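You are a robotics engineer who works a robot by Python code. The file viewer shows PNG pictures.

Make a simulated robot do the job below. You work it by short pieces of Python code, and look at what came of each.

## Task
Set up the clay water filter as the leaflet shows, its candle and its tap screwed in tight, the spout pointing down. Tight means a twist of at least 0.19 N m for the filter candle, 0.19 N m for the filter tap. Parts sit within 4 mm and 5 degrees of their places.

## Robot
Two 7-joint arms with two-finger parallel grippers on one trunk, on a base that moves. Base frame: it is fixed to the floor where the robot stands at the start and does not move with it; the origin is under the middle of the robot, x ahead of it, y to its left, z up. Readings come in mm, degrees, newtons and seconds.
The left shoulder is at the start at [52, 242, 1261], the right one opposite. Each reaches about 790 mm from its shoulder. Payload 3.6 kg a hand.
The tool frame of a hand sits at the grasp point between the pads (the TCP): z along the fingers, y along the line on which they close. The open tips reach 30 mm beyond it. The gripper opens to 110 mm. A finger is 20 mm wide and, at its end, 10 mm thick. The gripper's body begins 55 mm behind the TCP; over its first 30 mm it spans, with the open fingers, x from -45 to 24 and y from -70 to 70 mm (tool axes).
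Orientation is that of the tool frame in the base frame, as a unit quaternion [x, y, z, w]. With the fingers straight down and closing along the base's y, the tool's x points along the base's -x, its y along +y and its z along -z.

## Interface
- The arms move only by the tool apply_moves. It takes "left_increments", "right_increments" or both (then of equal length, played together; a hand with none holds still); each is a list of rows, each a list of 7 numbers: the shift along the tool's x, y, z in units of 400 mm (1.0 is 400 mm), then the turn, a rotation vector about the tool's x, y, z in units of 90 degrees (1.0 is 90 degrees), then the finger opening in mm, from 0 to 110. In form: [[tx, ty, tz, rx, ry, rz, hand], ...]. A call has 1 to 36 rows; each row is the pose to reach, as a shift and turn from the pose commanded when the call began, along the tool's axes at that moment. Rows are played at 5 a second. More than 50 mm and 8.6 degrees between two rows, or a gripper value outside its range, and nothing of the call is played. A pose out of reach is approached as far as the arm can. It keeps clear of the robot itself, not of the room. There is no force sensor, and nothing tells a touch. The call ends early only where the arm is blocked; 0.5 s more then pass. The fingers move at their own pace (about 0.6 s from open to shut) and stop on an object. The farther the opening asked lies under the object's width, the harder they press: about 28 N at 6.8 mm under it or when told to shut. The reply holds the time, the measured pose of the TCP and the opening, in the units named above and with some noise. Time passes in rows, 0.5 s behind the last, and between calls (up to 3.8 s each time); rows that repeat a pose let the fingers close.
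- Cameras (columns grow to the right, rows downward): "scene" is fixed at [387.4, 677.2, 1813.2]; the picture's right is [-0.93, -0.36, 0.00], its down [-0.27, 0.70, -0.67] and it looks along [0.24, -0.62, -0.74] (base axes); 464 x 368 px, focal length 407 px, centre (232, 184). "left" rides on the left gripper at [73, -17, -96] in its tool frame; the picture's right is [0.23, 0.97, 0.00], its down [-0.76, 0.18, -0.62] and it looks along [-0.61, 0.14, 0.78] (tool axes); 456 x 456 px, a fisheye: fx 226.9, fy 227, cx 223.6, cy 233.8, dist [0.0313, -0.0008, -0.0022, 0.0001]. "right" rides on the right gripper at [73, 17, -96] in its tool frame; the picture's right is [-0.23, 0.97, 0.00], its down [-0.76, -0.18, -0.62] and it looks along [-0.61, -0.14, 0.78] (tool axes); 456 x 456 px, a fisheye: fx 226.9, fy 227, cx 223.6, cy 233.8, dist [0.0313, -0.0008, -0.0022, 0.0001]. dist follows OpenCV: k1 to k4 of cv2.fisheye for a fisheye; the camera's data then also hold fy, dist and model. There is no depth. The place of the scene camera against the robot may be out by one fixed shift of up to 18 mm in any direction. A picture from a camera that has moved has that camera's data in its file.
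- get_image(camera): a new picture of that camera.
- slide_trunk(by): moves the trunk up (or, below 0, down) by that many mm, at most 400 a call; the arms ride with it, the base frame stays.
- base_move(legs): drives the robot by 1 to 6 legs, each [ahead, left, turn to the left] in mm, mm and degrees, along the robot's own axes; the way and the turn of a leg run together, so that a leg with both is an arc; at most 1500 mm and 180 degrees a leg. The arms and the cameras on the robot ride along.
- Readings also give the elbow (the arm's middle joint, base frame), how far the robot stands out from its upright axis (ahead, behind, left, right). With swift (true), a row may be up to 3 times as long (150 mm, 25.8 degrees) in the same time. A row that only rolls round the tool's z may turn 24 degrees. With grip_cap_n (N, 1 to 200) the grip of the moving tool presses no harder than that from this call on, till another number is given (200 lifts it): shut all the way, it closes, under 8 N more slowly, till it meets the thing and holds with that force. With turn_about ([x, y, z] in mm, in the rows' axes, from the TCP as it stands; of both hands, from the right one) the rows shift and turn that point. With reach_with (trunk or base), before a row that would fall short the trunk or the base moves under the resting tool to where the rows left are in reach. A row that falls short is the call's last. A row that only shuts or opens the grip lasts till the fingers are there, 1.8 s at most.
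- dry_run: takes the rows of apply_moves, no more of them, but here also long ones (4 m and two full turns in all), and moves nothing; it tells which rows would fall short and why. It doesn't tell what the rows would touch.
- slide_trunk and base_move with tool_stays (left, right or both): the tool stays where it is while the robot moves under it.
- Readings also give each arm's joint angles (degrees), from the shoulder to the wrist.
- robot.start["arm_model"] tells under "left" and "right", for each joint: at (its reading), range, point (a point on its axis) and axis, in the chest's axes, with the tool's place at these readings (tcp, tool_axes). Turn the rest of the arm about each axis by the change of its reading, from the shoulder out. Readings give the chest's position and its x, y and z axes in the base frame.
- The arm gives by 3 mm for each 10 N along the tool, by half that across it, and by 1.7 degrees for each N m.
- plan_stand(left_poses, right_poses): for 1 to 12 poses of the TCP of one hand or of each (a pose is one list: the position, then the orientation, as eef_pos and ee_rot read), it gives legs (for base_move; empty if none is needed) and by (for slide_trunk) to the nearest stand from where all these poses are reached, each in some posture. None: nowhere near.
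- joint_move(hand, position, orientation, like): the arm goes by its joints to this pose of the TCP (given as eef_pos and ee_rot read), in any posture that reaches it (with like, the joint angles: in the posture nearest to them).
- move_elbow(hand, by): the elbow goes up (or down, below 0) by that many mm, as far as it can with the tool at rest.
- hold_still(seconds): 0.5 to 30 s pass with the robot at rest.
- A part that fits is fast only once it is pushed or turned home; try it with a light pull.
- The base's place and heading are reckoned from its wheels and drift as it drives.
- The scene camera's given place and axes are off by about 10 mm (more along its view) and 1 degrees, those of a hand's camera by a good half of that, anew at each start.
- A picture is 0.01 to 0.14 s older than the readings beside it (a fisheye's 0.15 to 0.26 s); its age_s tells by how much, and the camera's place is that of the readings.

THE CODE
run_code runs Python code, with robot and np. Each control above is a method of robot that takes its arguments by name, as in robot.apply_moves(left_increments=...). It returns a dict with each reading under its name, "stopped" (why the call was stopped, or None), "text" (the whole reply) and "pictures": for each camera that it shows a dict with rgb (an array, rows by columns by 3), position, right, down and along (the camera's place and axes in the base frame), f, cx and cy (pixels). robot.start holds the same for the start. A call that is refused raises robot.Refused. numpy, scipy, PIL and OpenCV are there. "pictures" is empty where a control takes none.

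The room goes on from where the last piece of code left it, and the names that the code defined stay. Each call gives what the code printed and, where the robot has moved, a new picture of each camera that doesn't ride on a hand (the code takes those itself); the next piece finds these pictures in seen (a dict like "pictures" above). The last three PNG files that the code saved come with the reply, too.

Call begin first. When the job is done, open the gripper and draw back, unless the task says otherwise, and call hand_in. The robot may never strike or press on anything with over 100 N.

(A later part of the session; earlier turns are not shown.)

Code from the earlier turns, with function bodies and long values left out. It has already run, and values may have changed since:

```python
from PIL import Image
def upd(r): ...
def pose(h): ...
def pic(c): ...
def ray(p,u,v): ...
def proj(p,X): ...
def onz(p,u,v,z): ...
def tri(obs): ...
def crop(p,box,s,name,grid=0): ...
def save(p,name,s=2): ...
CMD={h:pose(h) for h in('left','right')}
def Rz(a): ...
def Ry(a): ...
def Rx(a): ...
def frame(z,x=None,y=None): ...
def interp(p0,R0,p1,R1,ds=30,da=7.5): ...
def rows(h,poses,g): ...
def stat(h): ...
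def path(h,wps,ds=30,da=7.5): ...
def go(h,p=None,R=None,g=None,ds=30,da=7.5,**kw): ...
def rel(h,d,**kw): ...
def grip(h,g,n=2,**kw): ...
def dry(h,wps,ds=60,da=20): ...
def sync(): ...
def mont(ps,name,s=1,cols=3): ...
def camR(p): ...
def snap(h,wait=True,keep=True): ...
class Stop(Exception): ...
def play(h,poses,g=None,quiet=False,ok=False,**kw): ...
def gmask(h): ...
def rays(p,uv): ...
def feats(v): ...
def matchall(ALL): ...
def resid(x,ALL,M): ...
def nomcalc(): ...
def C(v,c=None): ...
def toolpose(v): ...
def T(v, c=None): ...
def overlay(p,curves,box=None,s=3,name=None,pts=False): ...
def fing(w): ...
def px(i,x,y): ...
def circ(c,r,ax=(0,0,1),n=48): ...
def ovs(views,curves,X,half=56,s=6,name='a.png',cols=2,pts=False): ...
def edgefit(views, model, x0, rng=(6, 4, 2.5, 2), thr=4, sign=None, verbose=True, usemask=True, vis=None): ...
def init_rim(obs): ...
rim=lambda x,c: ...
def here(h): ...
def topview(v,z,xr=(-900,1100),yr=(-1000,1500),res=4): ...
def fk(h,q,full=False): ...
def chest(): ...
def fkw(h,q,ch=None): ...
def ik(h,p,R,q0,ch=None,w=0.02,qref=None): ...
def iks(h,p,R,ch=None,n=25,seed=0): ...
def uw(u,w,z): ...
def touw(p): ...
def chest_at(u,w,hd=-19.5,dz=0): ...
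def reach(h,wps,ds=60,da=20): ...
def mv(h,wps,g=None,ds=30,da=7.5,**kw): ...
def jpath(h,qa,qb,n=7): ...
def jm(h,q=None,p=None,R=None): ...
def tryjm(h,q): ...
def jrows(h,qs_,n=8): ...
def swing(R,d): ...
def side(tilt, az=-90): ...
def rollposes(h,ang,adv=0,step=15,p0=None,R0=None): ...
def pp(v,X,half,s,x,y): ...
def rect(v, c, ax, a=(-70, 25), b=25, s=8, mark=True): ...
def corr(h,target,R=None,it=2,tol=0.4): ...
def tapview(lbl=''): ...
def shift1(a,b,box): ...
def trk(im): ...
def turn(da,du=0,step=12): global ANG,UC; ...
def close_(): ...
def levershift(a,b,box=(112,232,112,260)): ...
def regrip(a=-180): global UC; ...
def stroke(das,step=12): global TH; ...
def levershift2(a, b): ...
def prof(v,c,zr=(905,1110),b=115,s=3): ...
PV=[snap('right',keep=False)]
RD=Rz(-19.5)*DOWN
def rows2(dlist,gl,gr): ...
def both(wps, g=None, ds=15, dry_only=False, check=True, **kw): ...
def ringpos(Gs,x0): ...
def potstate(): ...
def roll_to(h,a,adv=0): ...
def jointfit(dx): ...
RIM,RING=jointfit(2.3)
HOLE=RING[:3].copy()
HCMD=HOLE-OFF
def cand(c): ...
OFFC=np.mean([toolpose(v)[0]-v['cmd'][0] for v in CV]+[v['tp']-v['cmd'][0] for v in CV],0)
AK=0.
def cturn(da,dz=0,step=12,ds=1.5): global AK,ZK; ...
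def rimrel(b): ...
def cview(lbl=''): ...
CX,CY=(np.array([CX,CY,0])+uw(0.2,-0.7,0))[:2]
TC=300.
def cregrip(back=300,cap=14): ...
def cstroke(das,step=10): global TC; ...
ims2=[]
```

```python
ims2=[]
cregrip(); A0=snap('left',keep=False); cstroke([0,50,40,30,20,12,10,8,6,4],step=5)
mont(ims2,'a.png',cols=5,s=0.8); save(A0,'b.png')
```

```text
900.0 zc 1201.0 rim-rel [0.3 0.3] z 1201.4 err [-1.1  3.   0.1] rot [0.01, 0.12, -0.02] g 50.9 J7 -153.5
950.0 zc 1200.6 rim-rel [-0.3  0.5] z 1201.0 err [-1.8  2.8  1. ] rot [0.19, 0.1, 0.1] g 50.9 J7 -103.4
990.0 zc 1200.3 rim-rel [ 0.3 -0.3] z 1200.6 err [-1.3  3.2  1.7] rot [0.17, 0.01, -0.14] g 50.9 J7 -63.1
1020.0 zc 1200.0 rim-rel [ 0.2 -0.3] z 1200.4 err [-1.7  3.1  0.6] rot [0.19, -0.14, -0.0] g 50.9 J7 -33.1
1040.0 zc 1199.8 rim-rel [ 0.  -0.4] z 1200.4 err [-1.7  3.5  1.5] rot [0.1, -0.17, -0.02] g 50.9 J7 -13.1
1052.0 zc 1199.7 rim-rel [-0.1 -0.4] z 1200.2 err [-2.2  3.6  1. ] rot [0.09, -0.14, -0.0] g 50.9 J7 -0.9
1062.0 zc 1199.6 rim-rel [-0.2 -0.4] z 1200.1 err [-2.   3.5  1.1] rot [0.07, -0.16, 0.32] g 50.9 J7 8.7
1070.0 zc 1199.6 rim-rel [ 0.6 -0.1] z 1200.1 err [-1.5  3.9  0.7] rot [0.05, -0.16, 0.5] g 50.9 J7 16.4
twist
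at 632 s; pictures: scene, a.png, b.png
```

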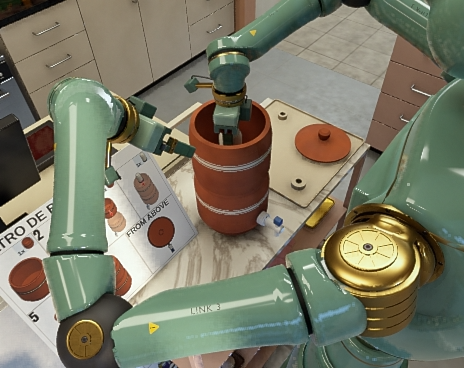

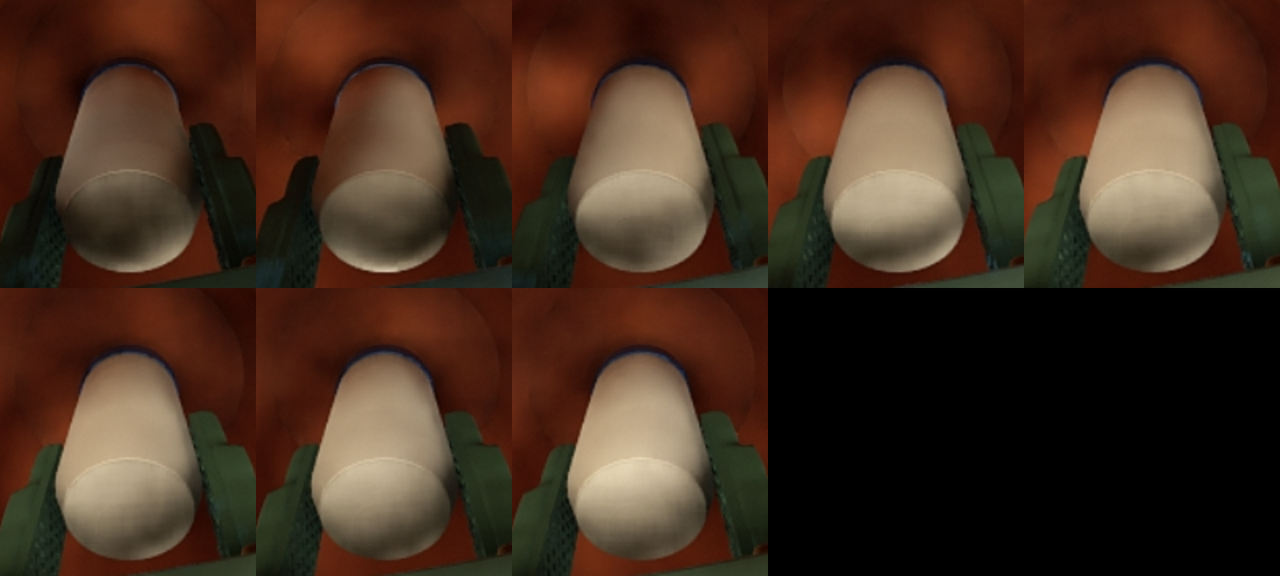

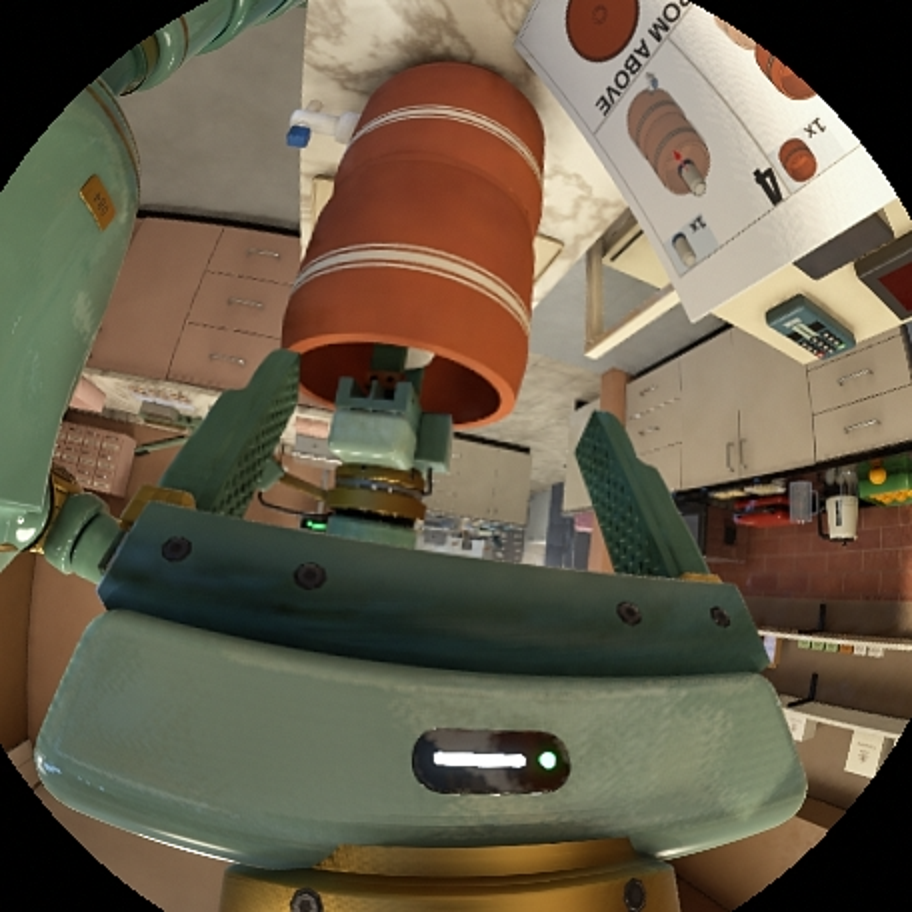

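```python
ims2=[]
for da in(5,4,3,2,2):
    cturn(da,0,step=1.5); TC+=da; b=cview(str(TC))
    if b['tw']>0.85: break
A1=snap('left',keep=False); save(A1,'b.png')
```

```text
1075.0 zc 1199.6 rim-rel [-0.2 -0.4] z 1199.9 err [-2.1  3.4  0.6] rot [0.03, -0.19, 0.78] g 50.9 J7 21.3
1079.0 zc 1199.6 rim-rel [-0.3 -0.4] z 1199.8 err [-2.6  3.9  1. ] rot [0.06, -0.16, 0.55] g 50.9 J7 25.4
1082.0 zc 1199.6 rim-rel [-0.5 -0.5] z 1199.8 err [-2.1  2.9  1.2] rot [0.06, -0.25, 0.51] g 50.9 J7 28.4
1084.0 zc 1199.6 rim-rel [-0.7 -0.5] z 1199.8 err [-2.3  3.1  1.1] rot [0.05, -0.2, 0.48] g 50.9 J7 30.4
1086.0 zc 1199.6 rim-rel [-0.6 -0.4] z 1199.6 err [-2.6  3.1  0.6] rot [0.01, -0.06, 0.44] g 50.6 J7 32.4
at 639 s; pictures: scene, b.png
```

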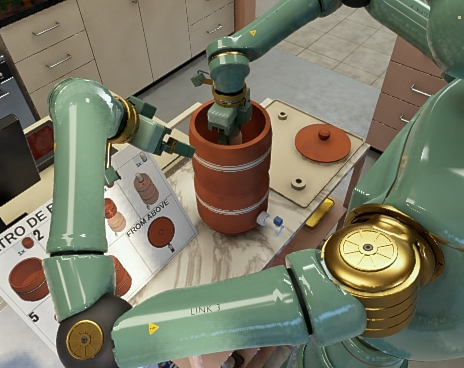

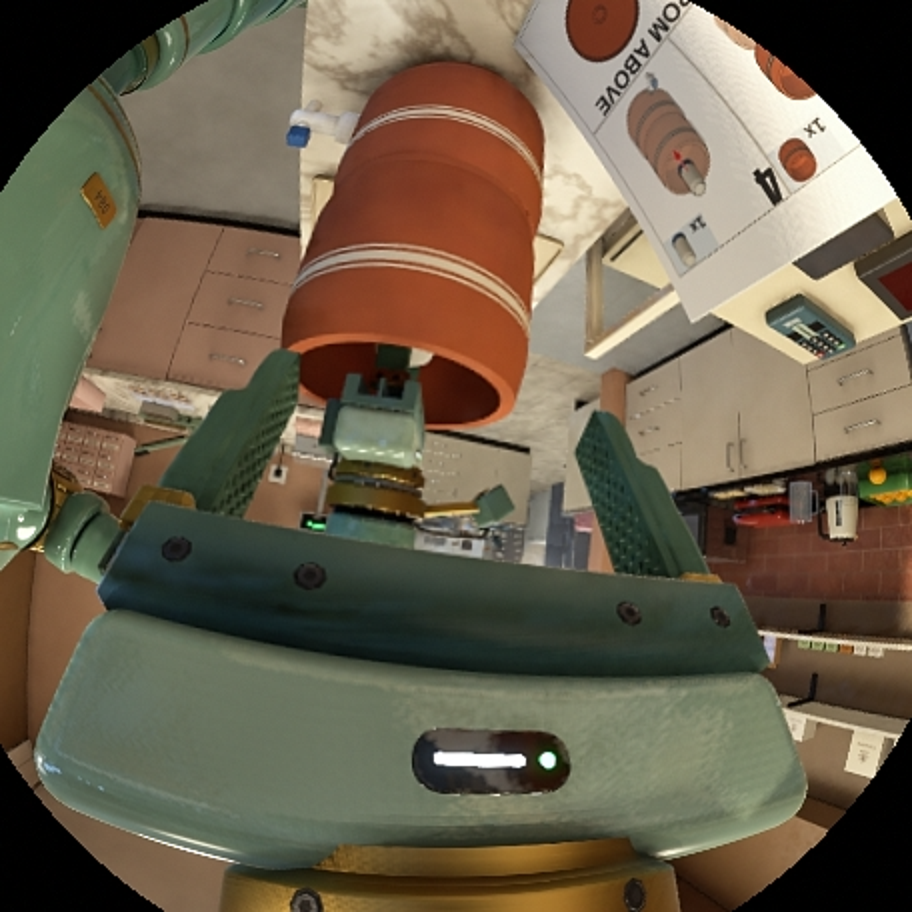

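```python
grip('right',0,3,quiet=True,grip_cap_n=21)
for da in(0,2,2,2,2,2):
    cturn(da,0,step=1); TC+=da; b=cview(str(TC))
    if b['tw']>0.9: break
```

```text
1086.0 zc 1199.6 rim-rel [-0.5 -0.4] z 1199.6 err [-2.5  3.1  0.6] rot [-0.02, 0.0, 0.43] g 50.3 J7 32.3
1088.0 zc 1199.6 rim-rel [-0.5 -0.3] z 1199.6 err [-1.7  3.7  0.8] rot [-0.02, 0.04, 0.84] g 50.3 J7 33.7
1090.0 zc 1199.6 rim-rel [ 0.7 -0.3] z 1199.5 err [-1.7  3.3  0.7] rot [-0.04, 0.1, 0.63] g 49.9 J7 35.8
1092.0 zc 1199.6 rim-rel [-0.3 -0.2] z 1199.3 err [-2.3  3.2  0.3] rot [0.0, 0.16, 0.97] g 49.7 J7 37.7
at 644 s; pictures: scene
```

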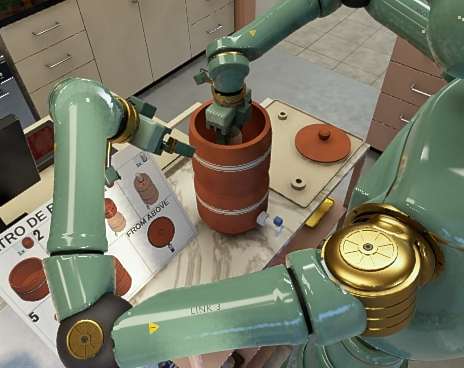

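```python
cturn(-0.8,0.5); grip('right',68,3,quiet=True,grip_cap_n=200)
mv('right',[(np.array([CX,CY,1300]),None)],ds=15)
b=snap('right',keep=False)
CT2=edgefit([b],lambda x,c:[circ([HOLE[0],HOLE[1],x[0]],21.3,n=60)],[1212],rng=(5,3,2),thr=2)
cLid=np.array([473.6,-292.2,941])+uw(-1,2,0)
mv('right',[(uw(560,60,1300),None),(np.array([cLid[0],cLid[1],1060])-OFFC,RD*Rz(180))],g=70)
DV=[]
for k in range(3):
    if k: roll_to('right',-90)
    DV.append(snap('right',keep=False)); print(touw(toolpose(DV[-1])[0]-CMD['right'][0]),touw(pose('right')[0]-CMD['right'][0]))
stat('right')
LID=edgefit(DV,lambda x,c:[circ(x[:3],x[3],n=90)],list(cLid)+[86.4],rng=(6,4,2.5,2)); print(touw(LID[:3]))
overlay(C(b),[circ([HOLE[0],HOLE[1],CT2[0]],21.3)],(80,20,380,260),3,'b.png')
Image.fromarray(prof(C(PV[1]),LID,(905,1000),100,6)).save('c.png')
ovs([C(v) for v in DV],[circ(LID[:3],LID[3]),circ([LID[0],LID[1],978],16)],LID[:3],110,2,'a.png',3)
```

```text
right pos [ 649.9   47.5 1301. ] err [-0.2  2.7  1. ] rot err [0.  0.2 0.3] grip 68.0 J [122, 7, -112, 82, -85, 94, 29] t 646.8
[1212.77] n 55 med 0.75
right pos [ 475.3 -291.7 1060.4] err [ 0.9  1.4 -0.7] rot err [0.1 0.1 0. ] grip 70.0 J [101, 65, -127, 104, -114, 72, 18] t 651.3
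[-2.3  2.1 -1.9] [ 0.5  1.6 -0.6]
[-2.4  3.  -0.8] [-1.8  2.9 -0.5]
[-1.8  1.8 -0.1] [-0.3  1.7 -1.1]
right pos [ 474.6 -291.4 1060. ] err [ 0.2  1.7 -1.1] rot err [ 0.2  0.1 -0.1] grip 70.0 J [104, 66, -129, 106, -113, 73, -162] t 656.2
[473.64, -290.41, 935.95, 87.65] n 222 med 0.26
[ 543.4 -115.6  936. ]
at 656 s; pictures: scene, b.png, c.png, a.png
```

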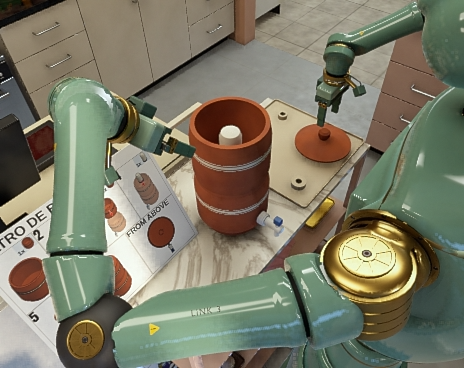

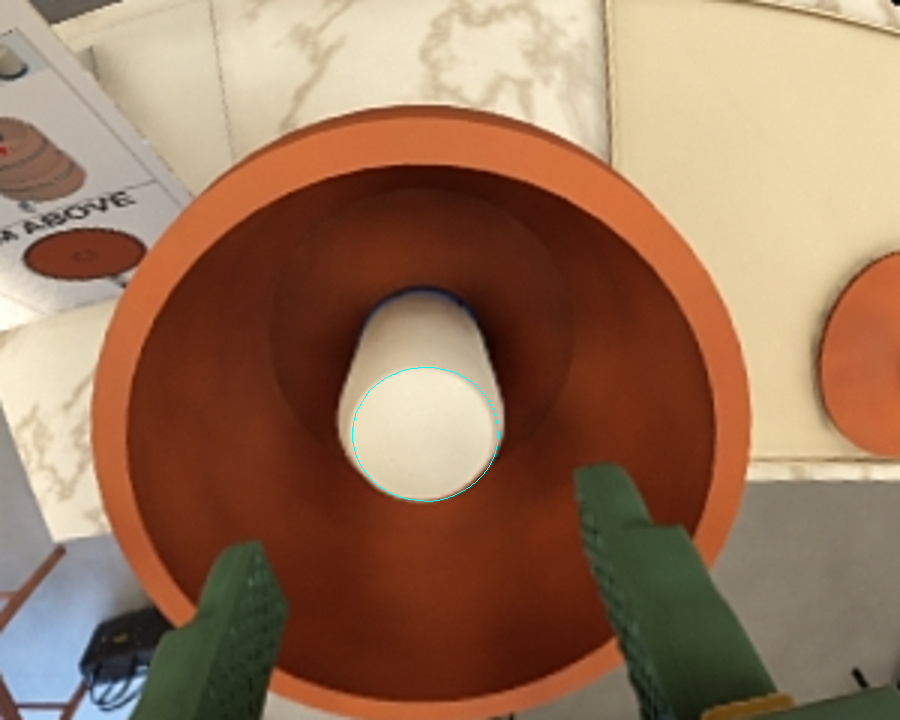

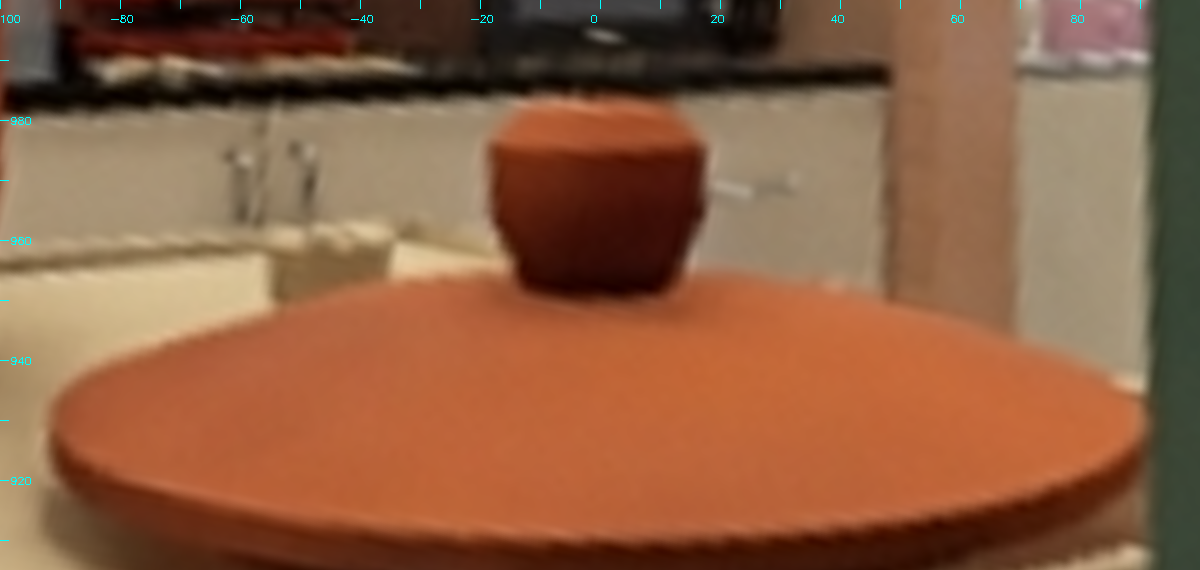

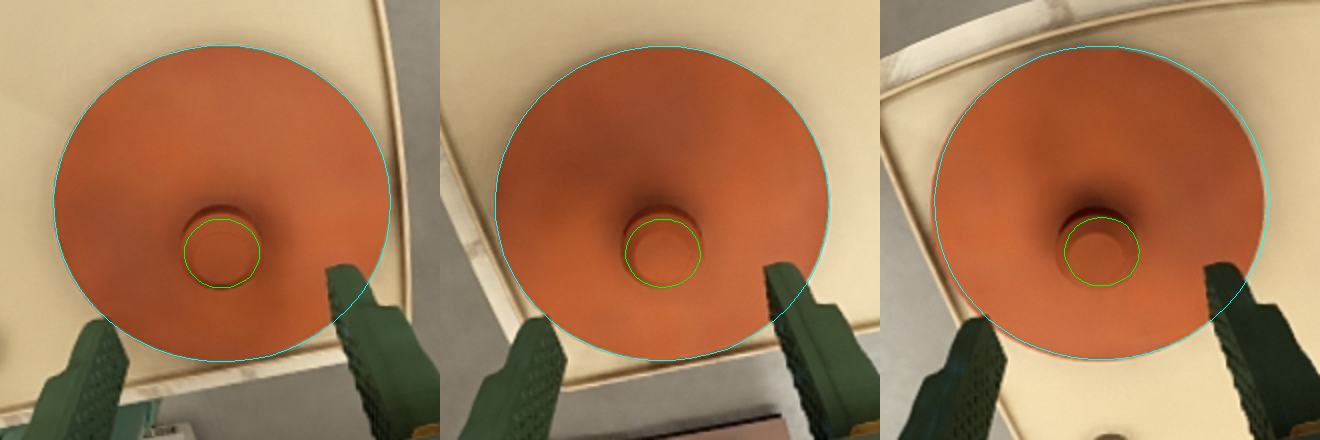

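```python
roll_to('right',90)
OFFD=np.mean([toolpose(v)[0]-v['cmd'][0] for v in DV]+[v['tp']-v['cmd'][0] for v in DV],0); print(touw(OFFD))
tg=np.array([LID[0],LID[1],987])
go('right',tg-OFFD,g=56,ds=12)
v0,tp,tR=here('right'); print(touw(tp-tg))
grip('right',44,1,quiet=True); grip('right',0,4)
v1=snap('right',keep=False)
def lidrel(b):
    v=T(b); v['rgb']=b['rgb']
    vis=lambda x,c,k,pl: pl[:,0]>x[0]-30
    return edgefit([v],lambda x,c:[circ(x[:3],LID[3],n=120)],[0,0,51],rng=(6,3,2),vis=vis,verbose=False)
print('lid in tool',lidrel(v1))
rel('right',[0,0,25],ds=5)
v2=snap('right',keep=False); print('lid in tool',lidrel(v2))
mont([v0,v1,v2],'a.png')
```

```text
[-1.4  2.2 -0.8]
right pos [ 473.8 -290.7  987.7] err [-0.4  2.2 -0.1] rot err [-0.   0.  -0.1] grip 56.1 J [83, 63, -116, 98, -118, 67, -69] t 659.6
true [ 472.8 -290.4  987.2] rot vs cmd [ 0.1 -0.1 -0.1]
[-0.8 -0.3  0.2]
right pos [ 473.8 -290.7  986.1] err [-0.4  2.2 -1.7] rot err [ 0.2 -0.  -0.1] grip 35.8 J [83, 63, -116, 98, -118, 67, -69] t 662.0
lid in tool [-1.  -0.4 49.8]
right pos [ 472.4 -291.4 1012.9] err [-1.8  1.5  0.1] rot err [ 0.2 -0.  -0.1] grip 35.8 J [86, 65, -116, 101, -119, 71, -71] t 663.8
lid in tool [-1.  -0.4 50. ]
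at 664 s; pictures: scene, a.png
```

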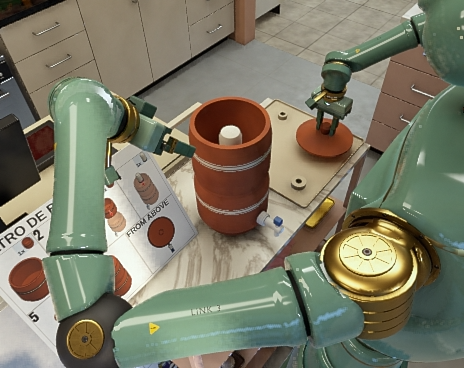

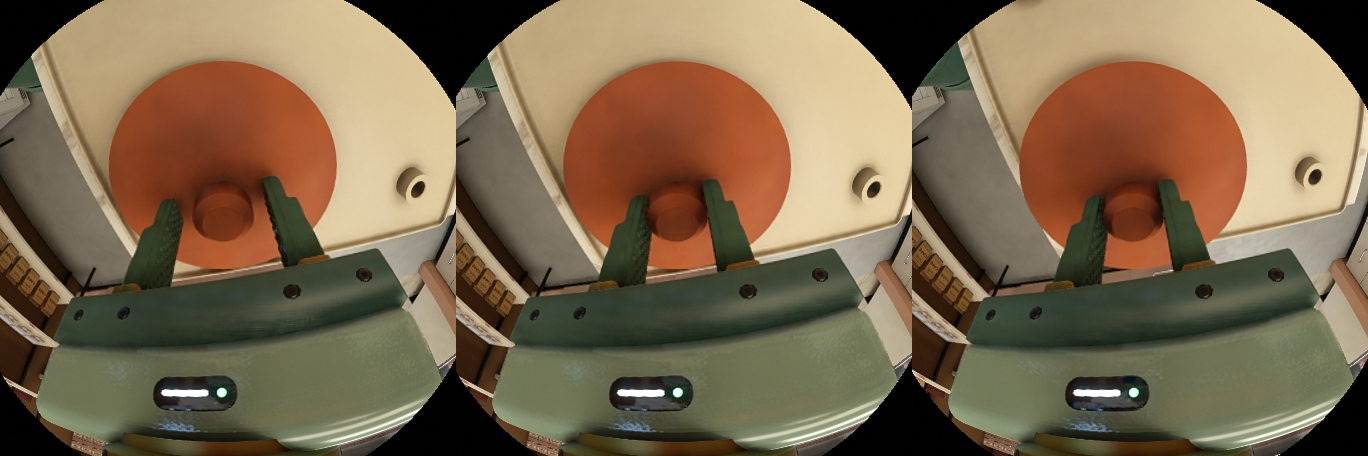

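```python
R_=CMD['right'][1]
LT=np.array([HCMD[0],HCMD[1],0])-R_.apply([-1,-0.4,0])*[1,1,0]
mv('right',[(uw(550,-80,1340),None)],ds=20)
mv('right',[(LT+[0,0,1340],None)],ds=20)
mv('left',[(uw(598,450,1265),side(55,-85))],g=100)
rel('right',[0,0,-18],ds=5)
a=snap('left',keep=False); b=snap('right',wait=False,keep=False); print(lidrel(b)); tp,tR=toolpose(b)
print('lid centre vs rim',touw(tp+tR.apply(lidrel(b))-RIM[:3]),touw(pose('right')[0]+tR.apply(lidrel(b))-RIM[:3]))
Image.fromarray(prof(C(a),HOLE,(1200,1320),115,6)).save('a.png'); save(b,'b.png')
```

```text
right pos [ 491.3 -257.2 1338.8] err [-0.4  1.8 -1.2] rot err [ 0.1  0.1 -0.1] grip 35.8 J [129, 63, -108, 105, -114, 125, -93] t 668.1
right pos [ 652.2   48.9 1338.4] err [ 1.1  3.3 -1.6] rot err [ 0.2 -0.  -0.1] grip 35.8 J [116, 8, -96, 77, -104, 115, -60] t 672.2
left pos [ 714.3  226.8 1263. ] err [ 0.4  2.2 -2. ] rot err [ 0.3 -0.   0.2] grip 99.4 J [59, 57, -46, 105, 139, -82, -23] t 673.8
right pos [ 651.7   49.6 1323. ] err [0.6 4.  1. ] rot err [ 0.1  0.1 -0.1] grip 35.8 J [114, 9, -96, 79, -105, 113, -57] t 674.9
[-1.1 -0.5 49.7]
lid centre vs rim [-0.2 -0.4 29.5] [ 1.4  0.8 30.3]
at 675 s; pictures: scene, a.png, b.png
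```

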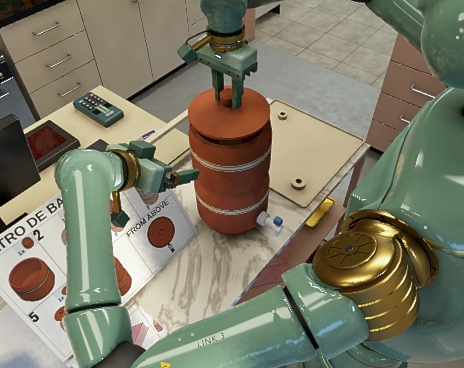

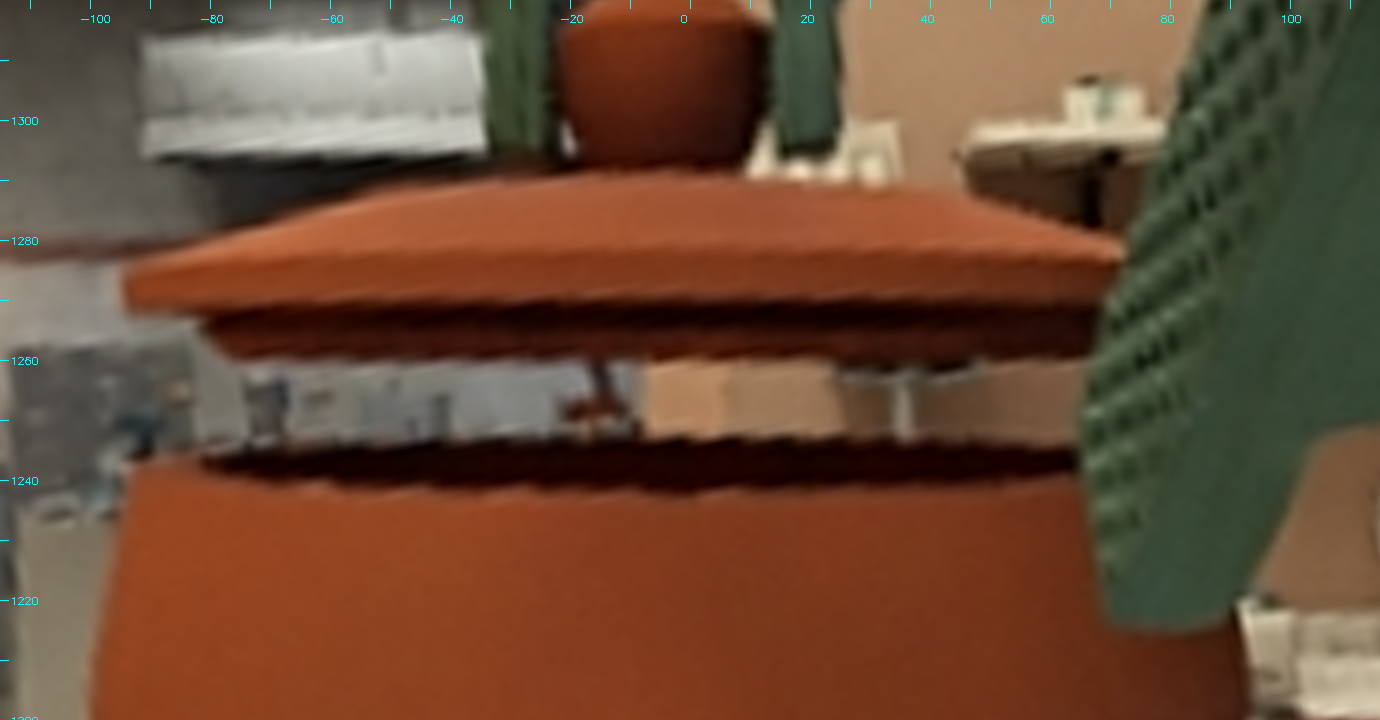

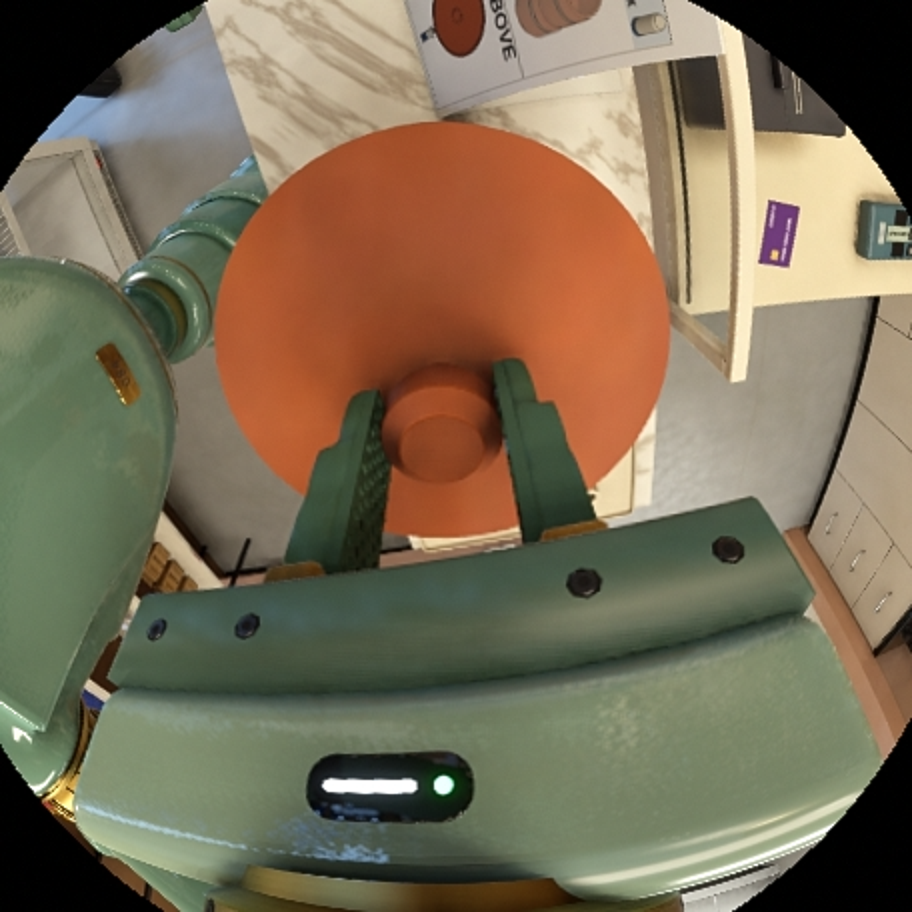

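```python
rel('right',uw(-1.1,-0.2,-20),ds=3)
ims=[]
for k in range(3):
    rel('right',[0,0,-2.2],ds=1.1)
    a=snap('left',keep=False); ims.append(prof(C(a),HOLE,(1225,1275),115,6))
    if pose('right')[0][2]-CMD['right'][0][2]>2: break
mont(ims,'a.png',cols=1)
```

```text
right pos [ 647.9   47.2 1301.6] err [-2.1  1.4 -0.4] rot err [ 0.2 -0.  -0.1] grip 35.8 J [112, 10, -96, 82, -106, 110, -55] t 677.2
right pos [ 650.4   49.7 1299.8] err [0.4 3.9 0. ] rot err [ 0.2 -0.  -0.1] grip 35.8 J [112, 10, -96, 81, -106, 110, -55] t 678.2
right pos [ 650.3   47.9 1298.5] err [0.3 2.1 0.9] rot err [ 0.2 -0.  -0.1] grip 35.8 J [112, 10, -96, 82, -106, 110, -55] t 679.6
right pos [ 650.3   47.9 1298.5] err [0.3 2.1 3.1] rot err [ 0.2 -0.  -0.1] grip 35.8 J [112, 10, -96, 82, -106, 110, -55] t 680.9
at 681 s; pictures: scene, a.png
```

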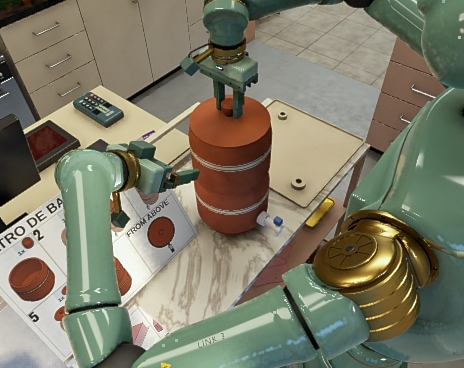

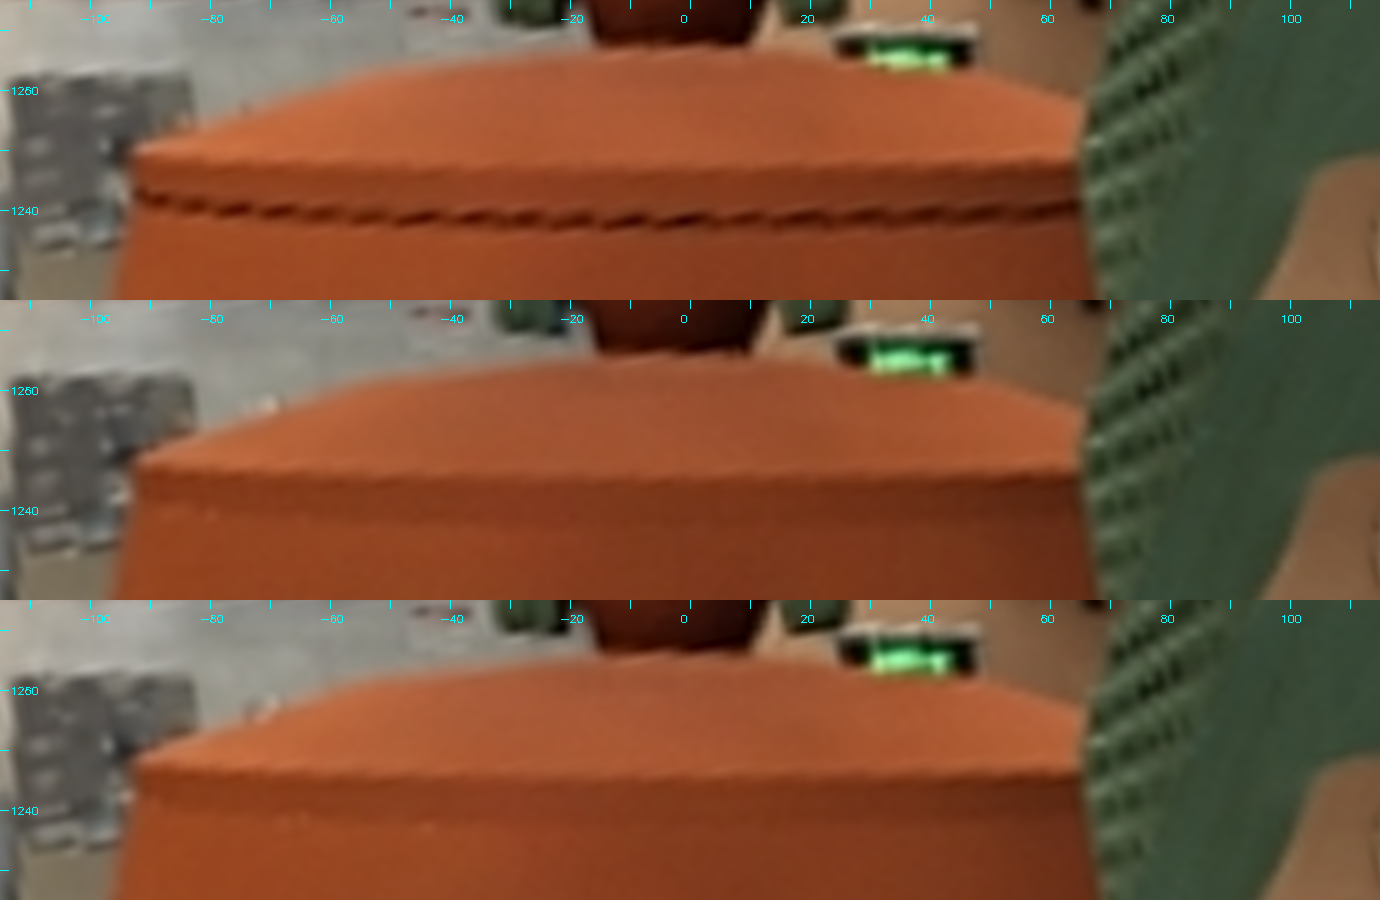

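```python
rel('right',[0,0,2],quiet=True); grip('right',70,3,quiet=True)
mv('right',[(CMD['right'][0]+[0,0,80],None)],ds=15)
FV=[snap('right',keep=False)]; roll_to('right',180); FV.append(snap('right',keep=False))
LF=edgefit(FV,lambda x,c:[circ(x[:3],x[3],n=90)],[RIM[0],RIM[1],1249,87.5],rng=(3,2,1.5)); print('lid vs rim',touw(LF[:3]-RIM[:3]))
mv('right',[(uw(560,0,1380),None),(uw(520,-100,1330),None)],g=110)
mv('left',[(uw(540,520,1270),side(40,-70)),(uw(470,470,1120),side(45,-60))],g=110)
a=snap('left',keep=False); save(a,'a.png')
mv('left',[(uw(500,600,1300),side(25,-45))])
s=pic('scene'); crop(s,(170,70,380,260),5,'b.png')
```

```text
right pos [ 649.6   48.5 1377.5] err [-0.4  2.7  0.1] rot err [ 0.2 -0.1 -0. ] grip 69.6 J [121, 7, -96, 73, -102, 118, -64] t 684.4
[649.96, 49.12, 1245.5, 89.26] n 151 med 0.56
lid vs rim [0.5 0.7 2.2]
right pos [ 458.7 -264.3 1328.2] err [ 1.9  3.5 -1.8] rot err [-0.1 -0.1  0. ] grip 109.4 J [118, 71, -94, 111, -124, 135, 82] t 691.9
left pos [ 601.2  288.5 1117.9] err [ 1.3  2.3 -2.1] rot err [-0.1 -0.1 -0. ] grip 109.7 J [33, 82, -58, 139, 77, -39, 6] t 694.9
left pos [ 673.   401.9 1301.2] err [1.4 3.2 1.2] rot err [-0.3  0.3  0. ] grip 109.7 J [56, 88, -33, 127, 135, -99, 27] t 697.9
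at 698 s; pictures: scene, a.png, b.png
```

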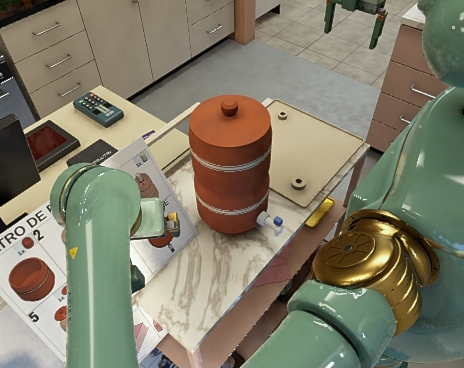

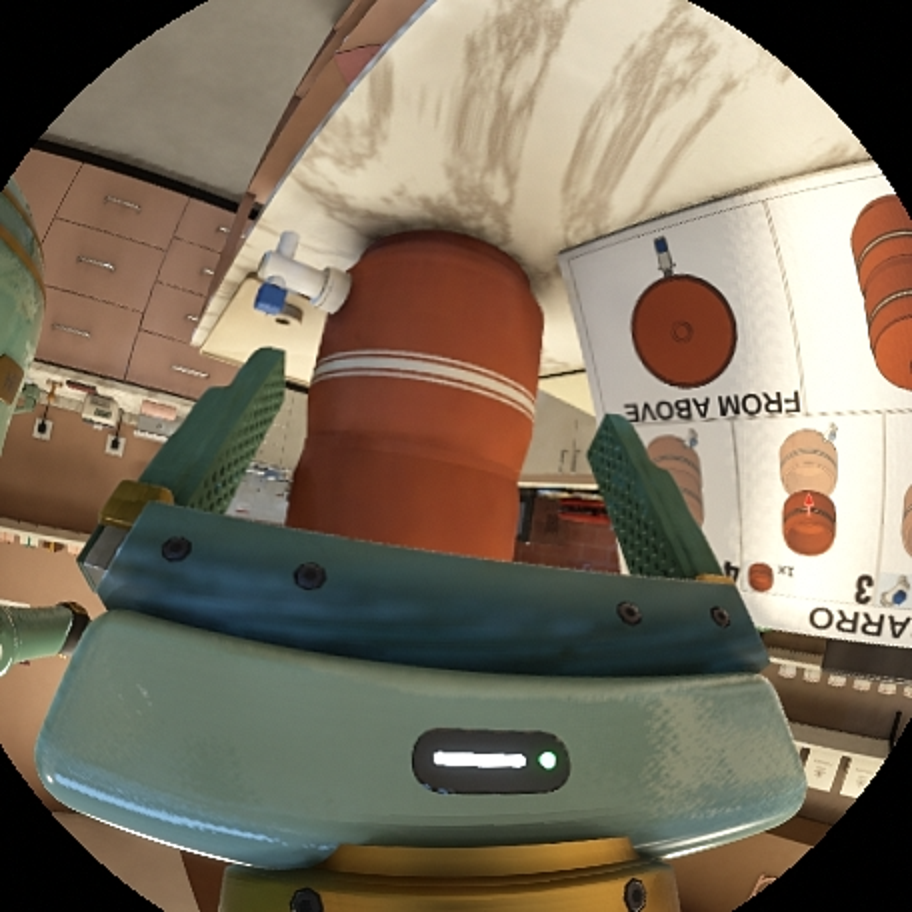

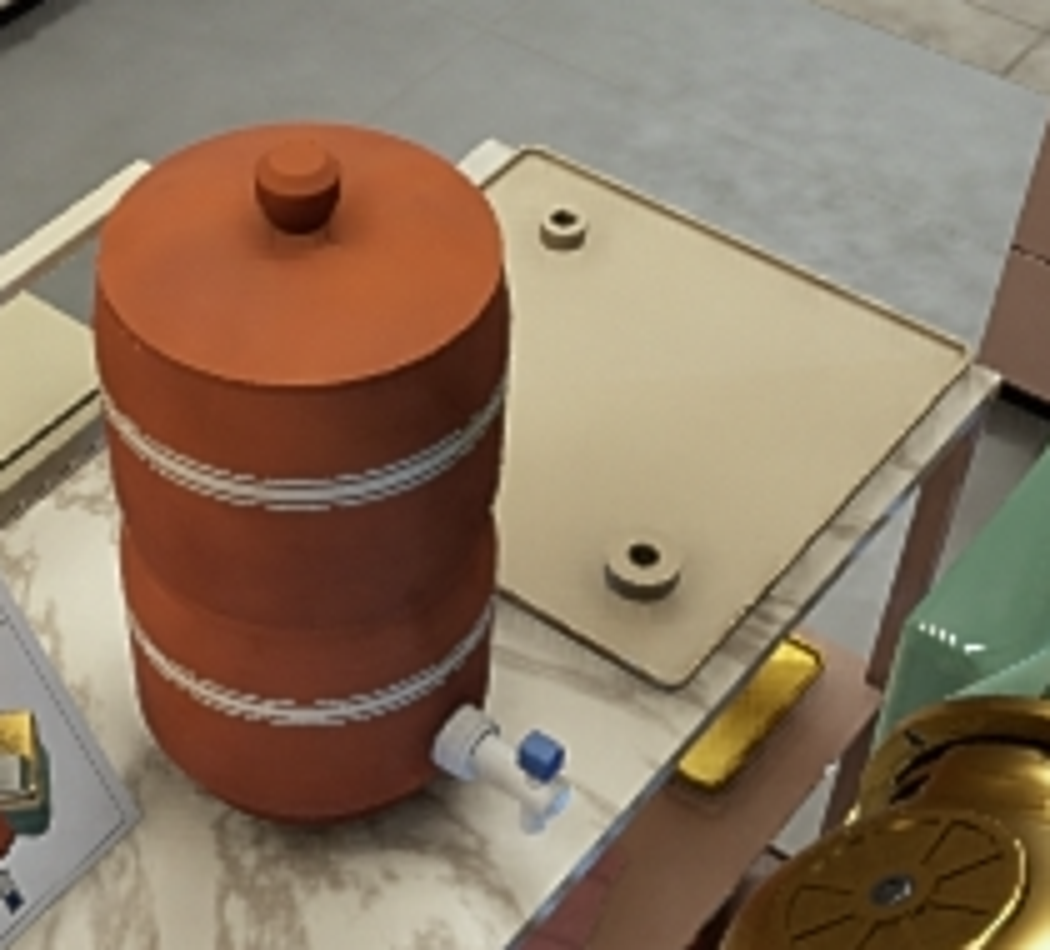

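Request:
hand_in()

```text
Handed in.
```

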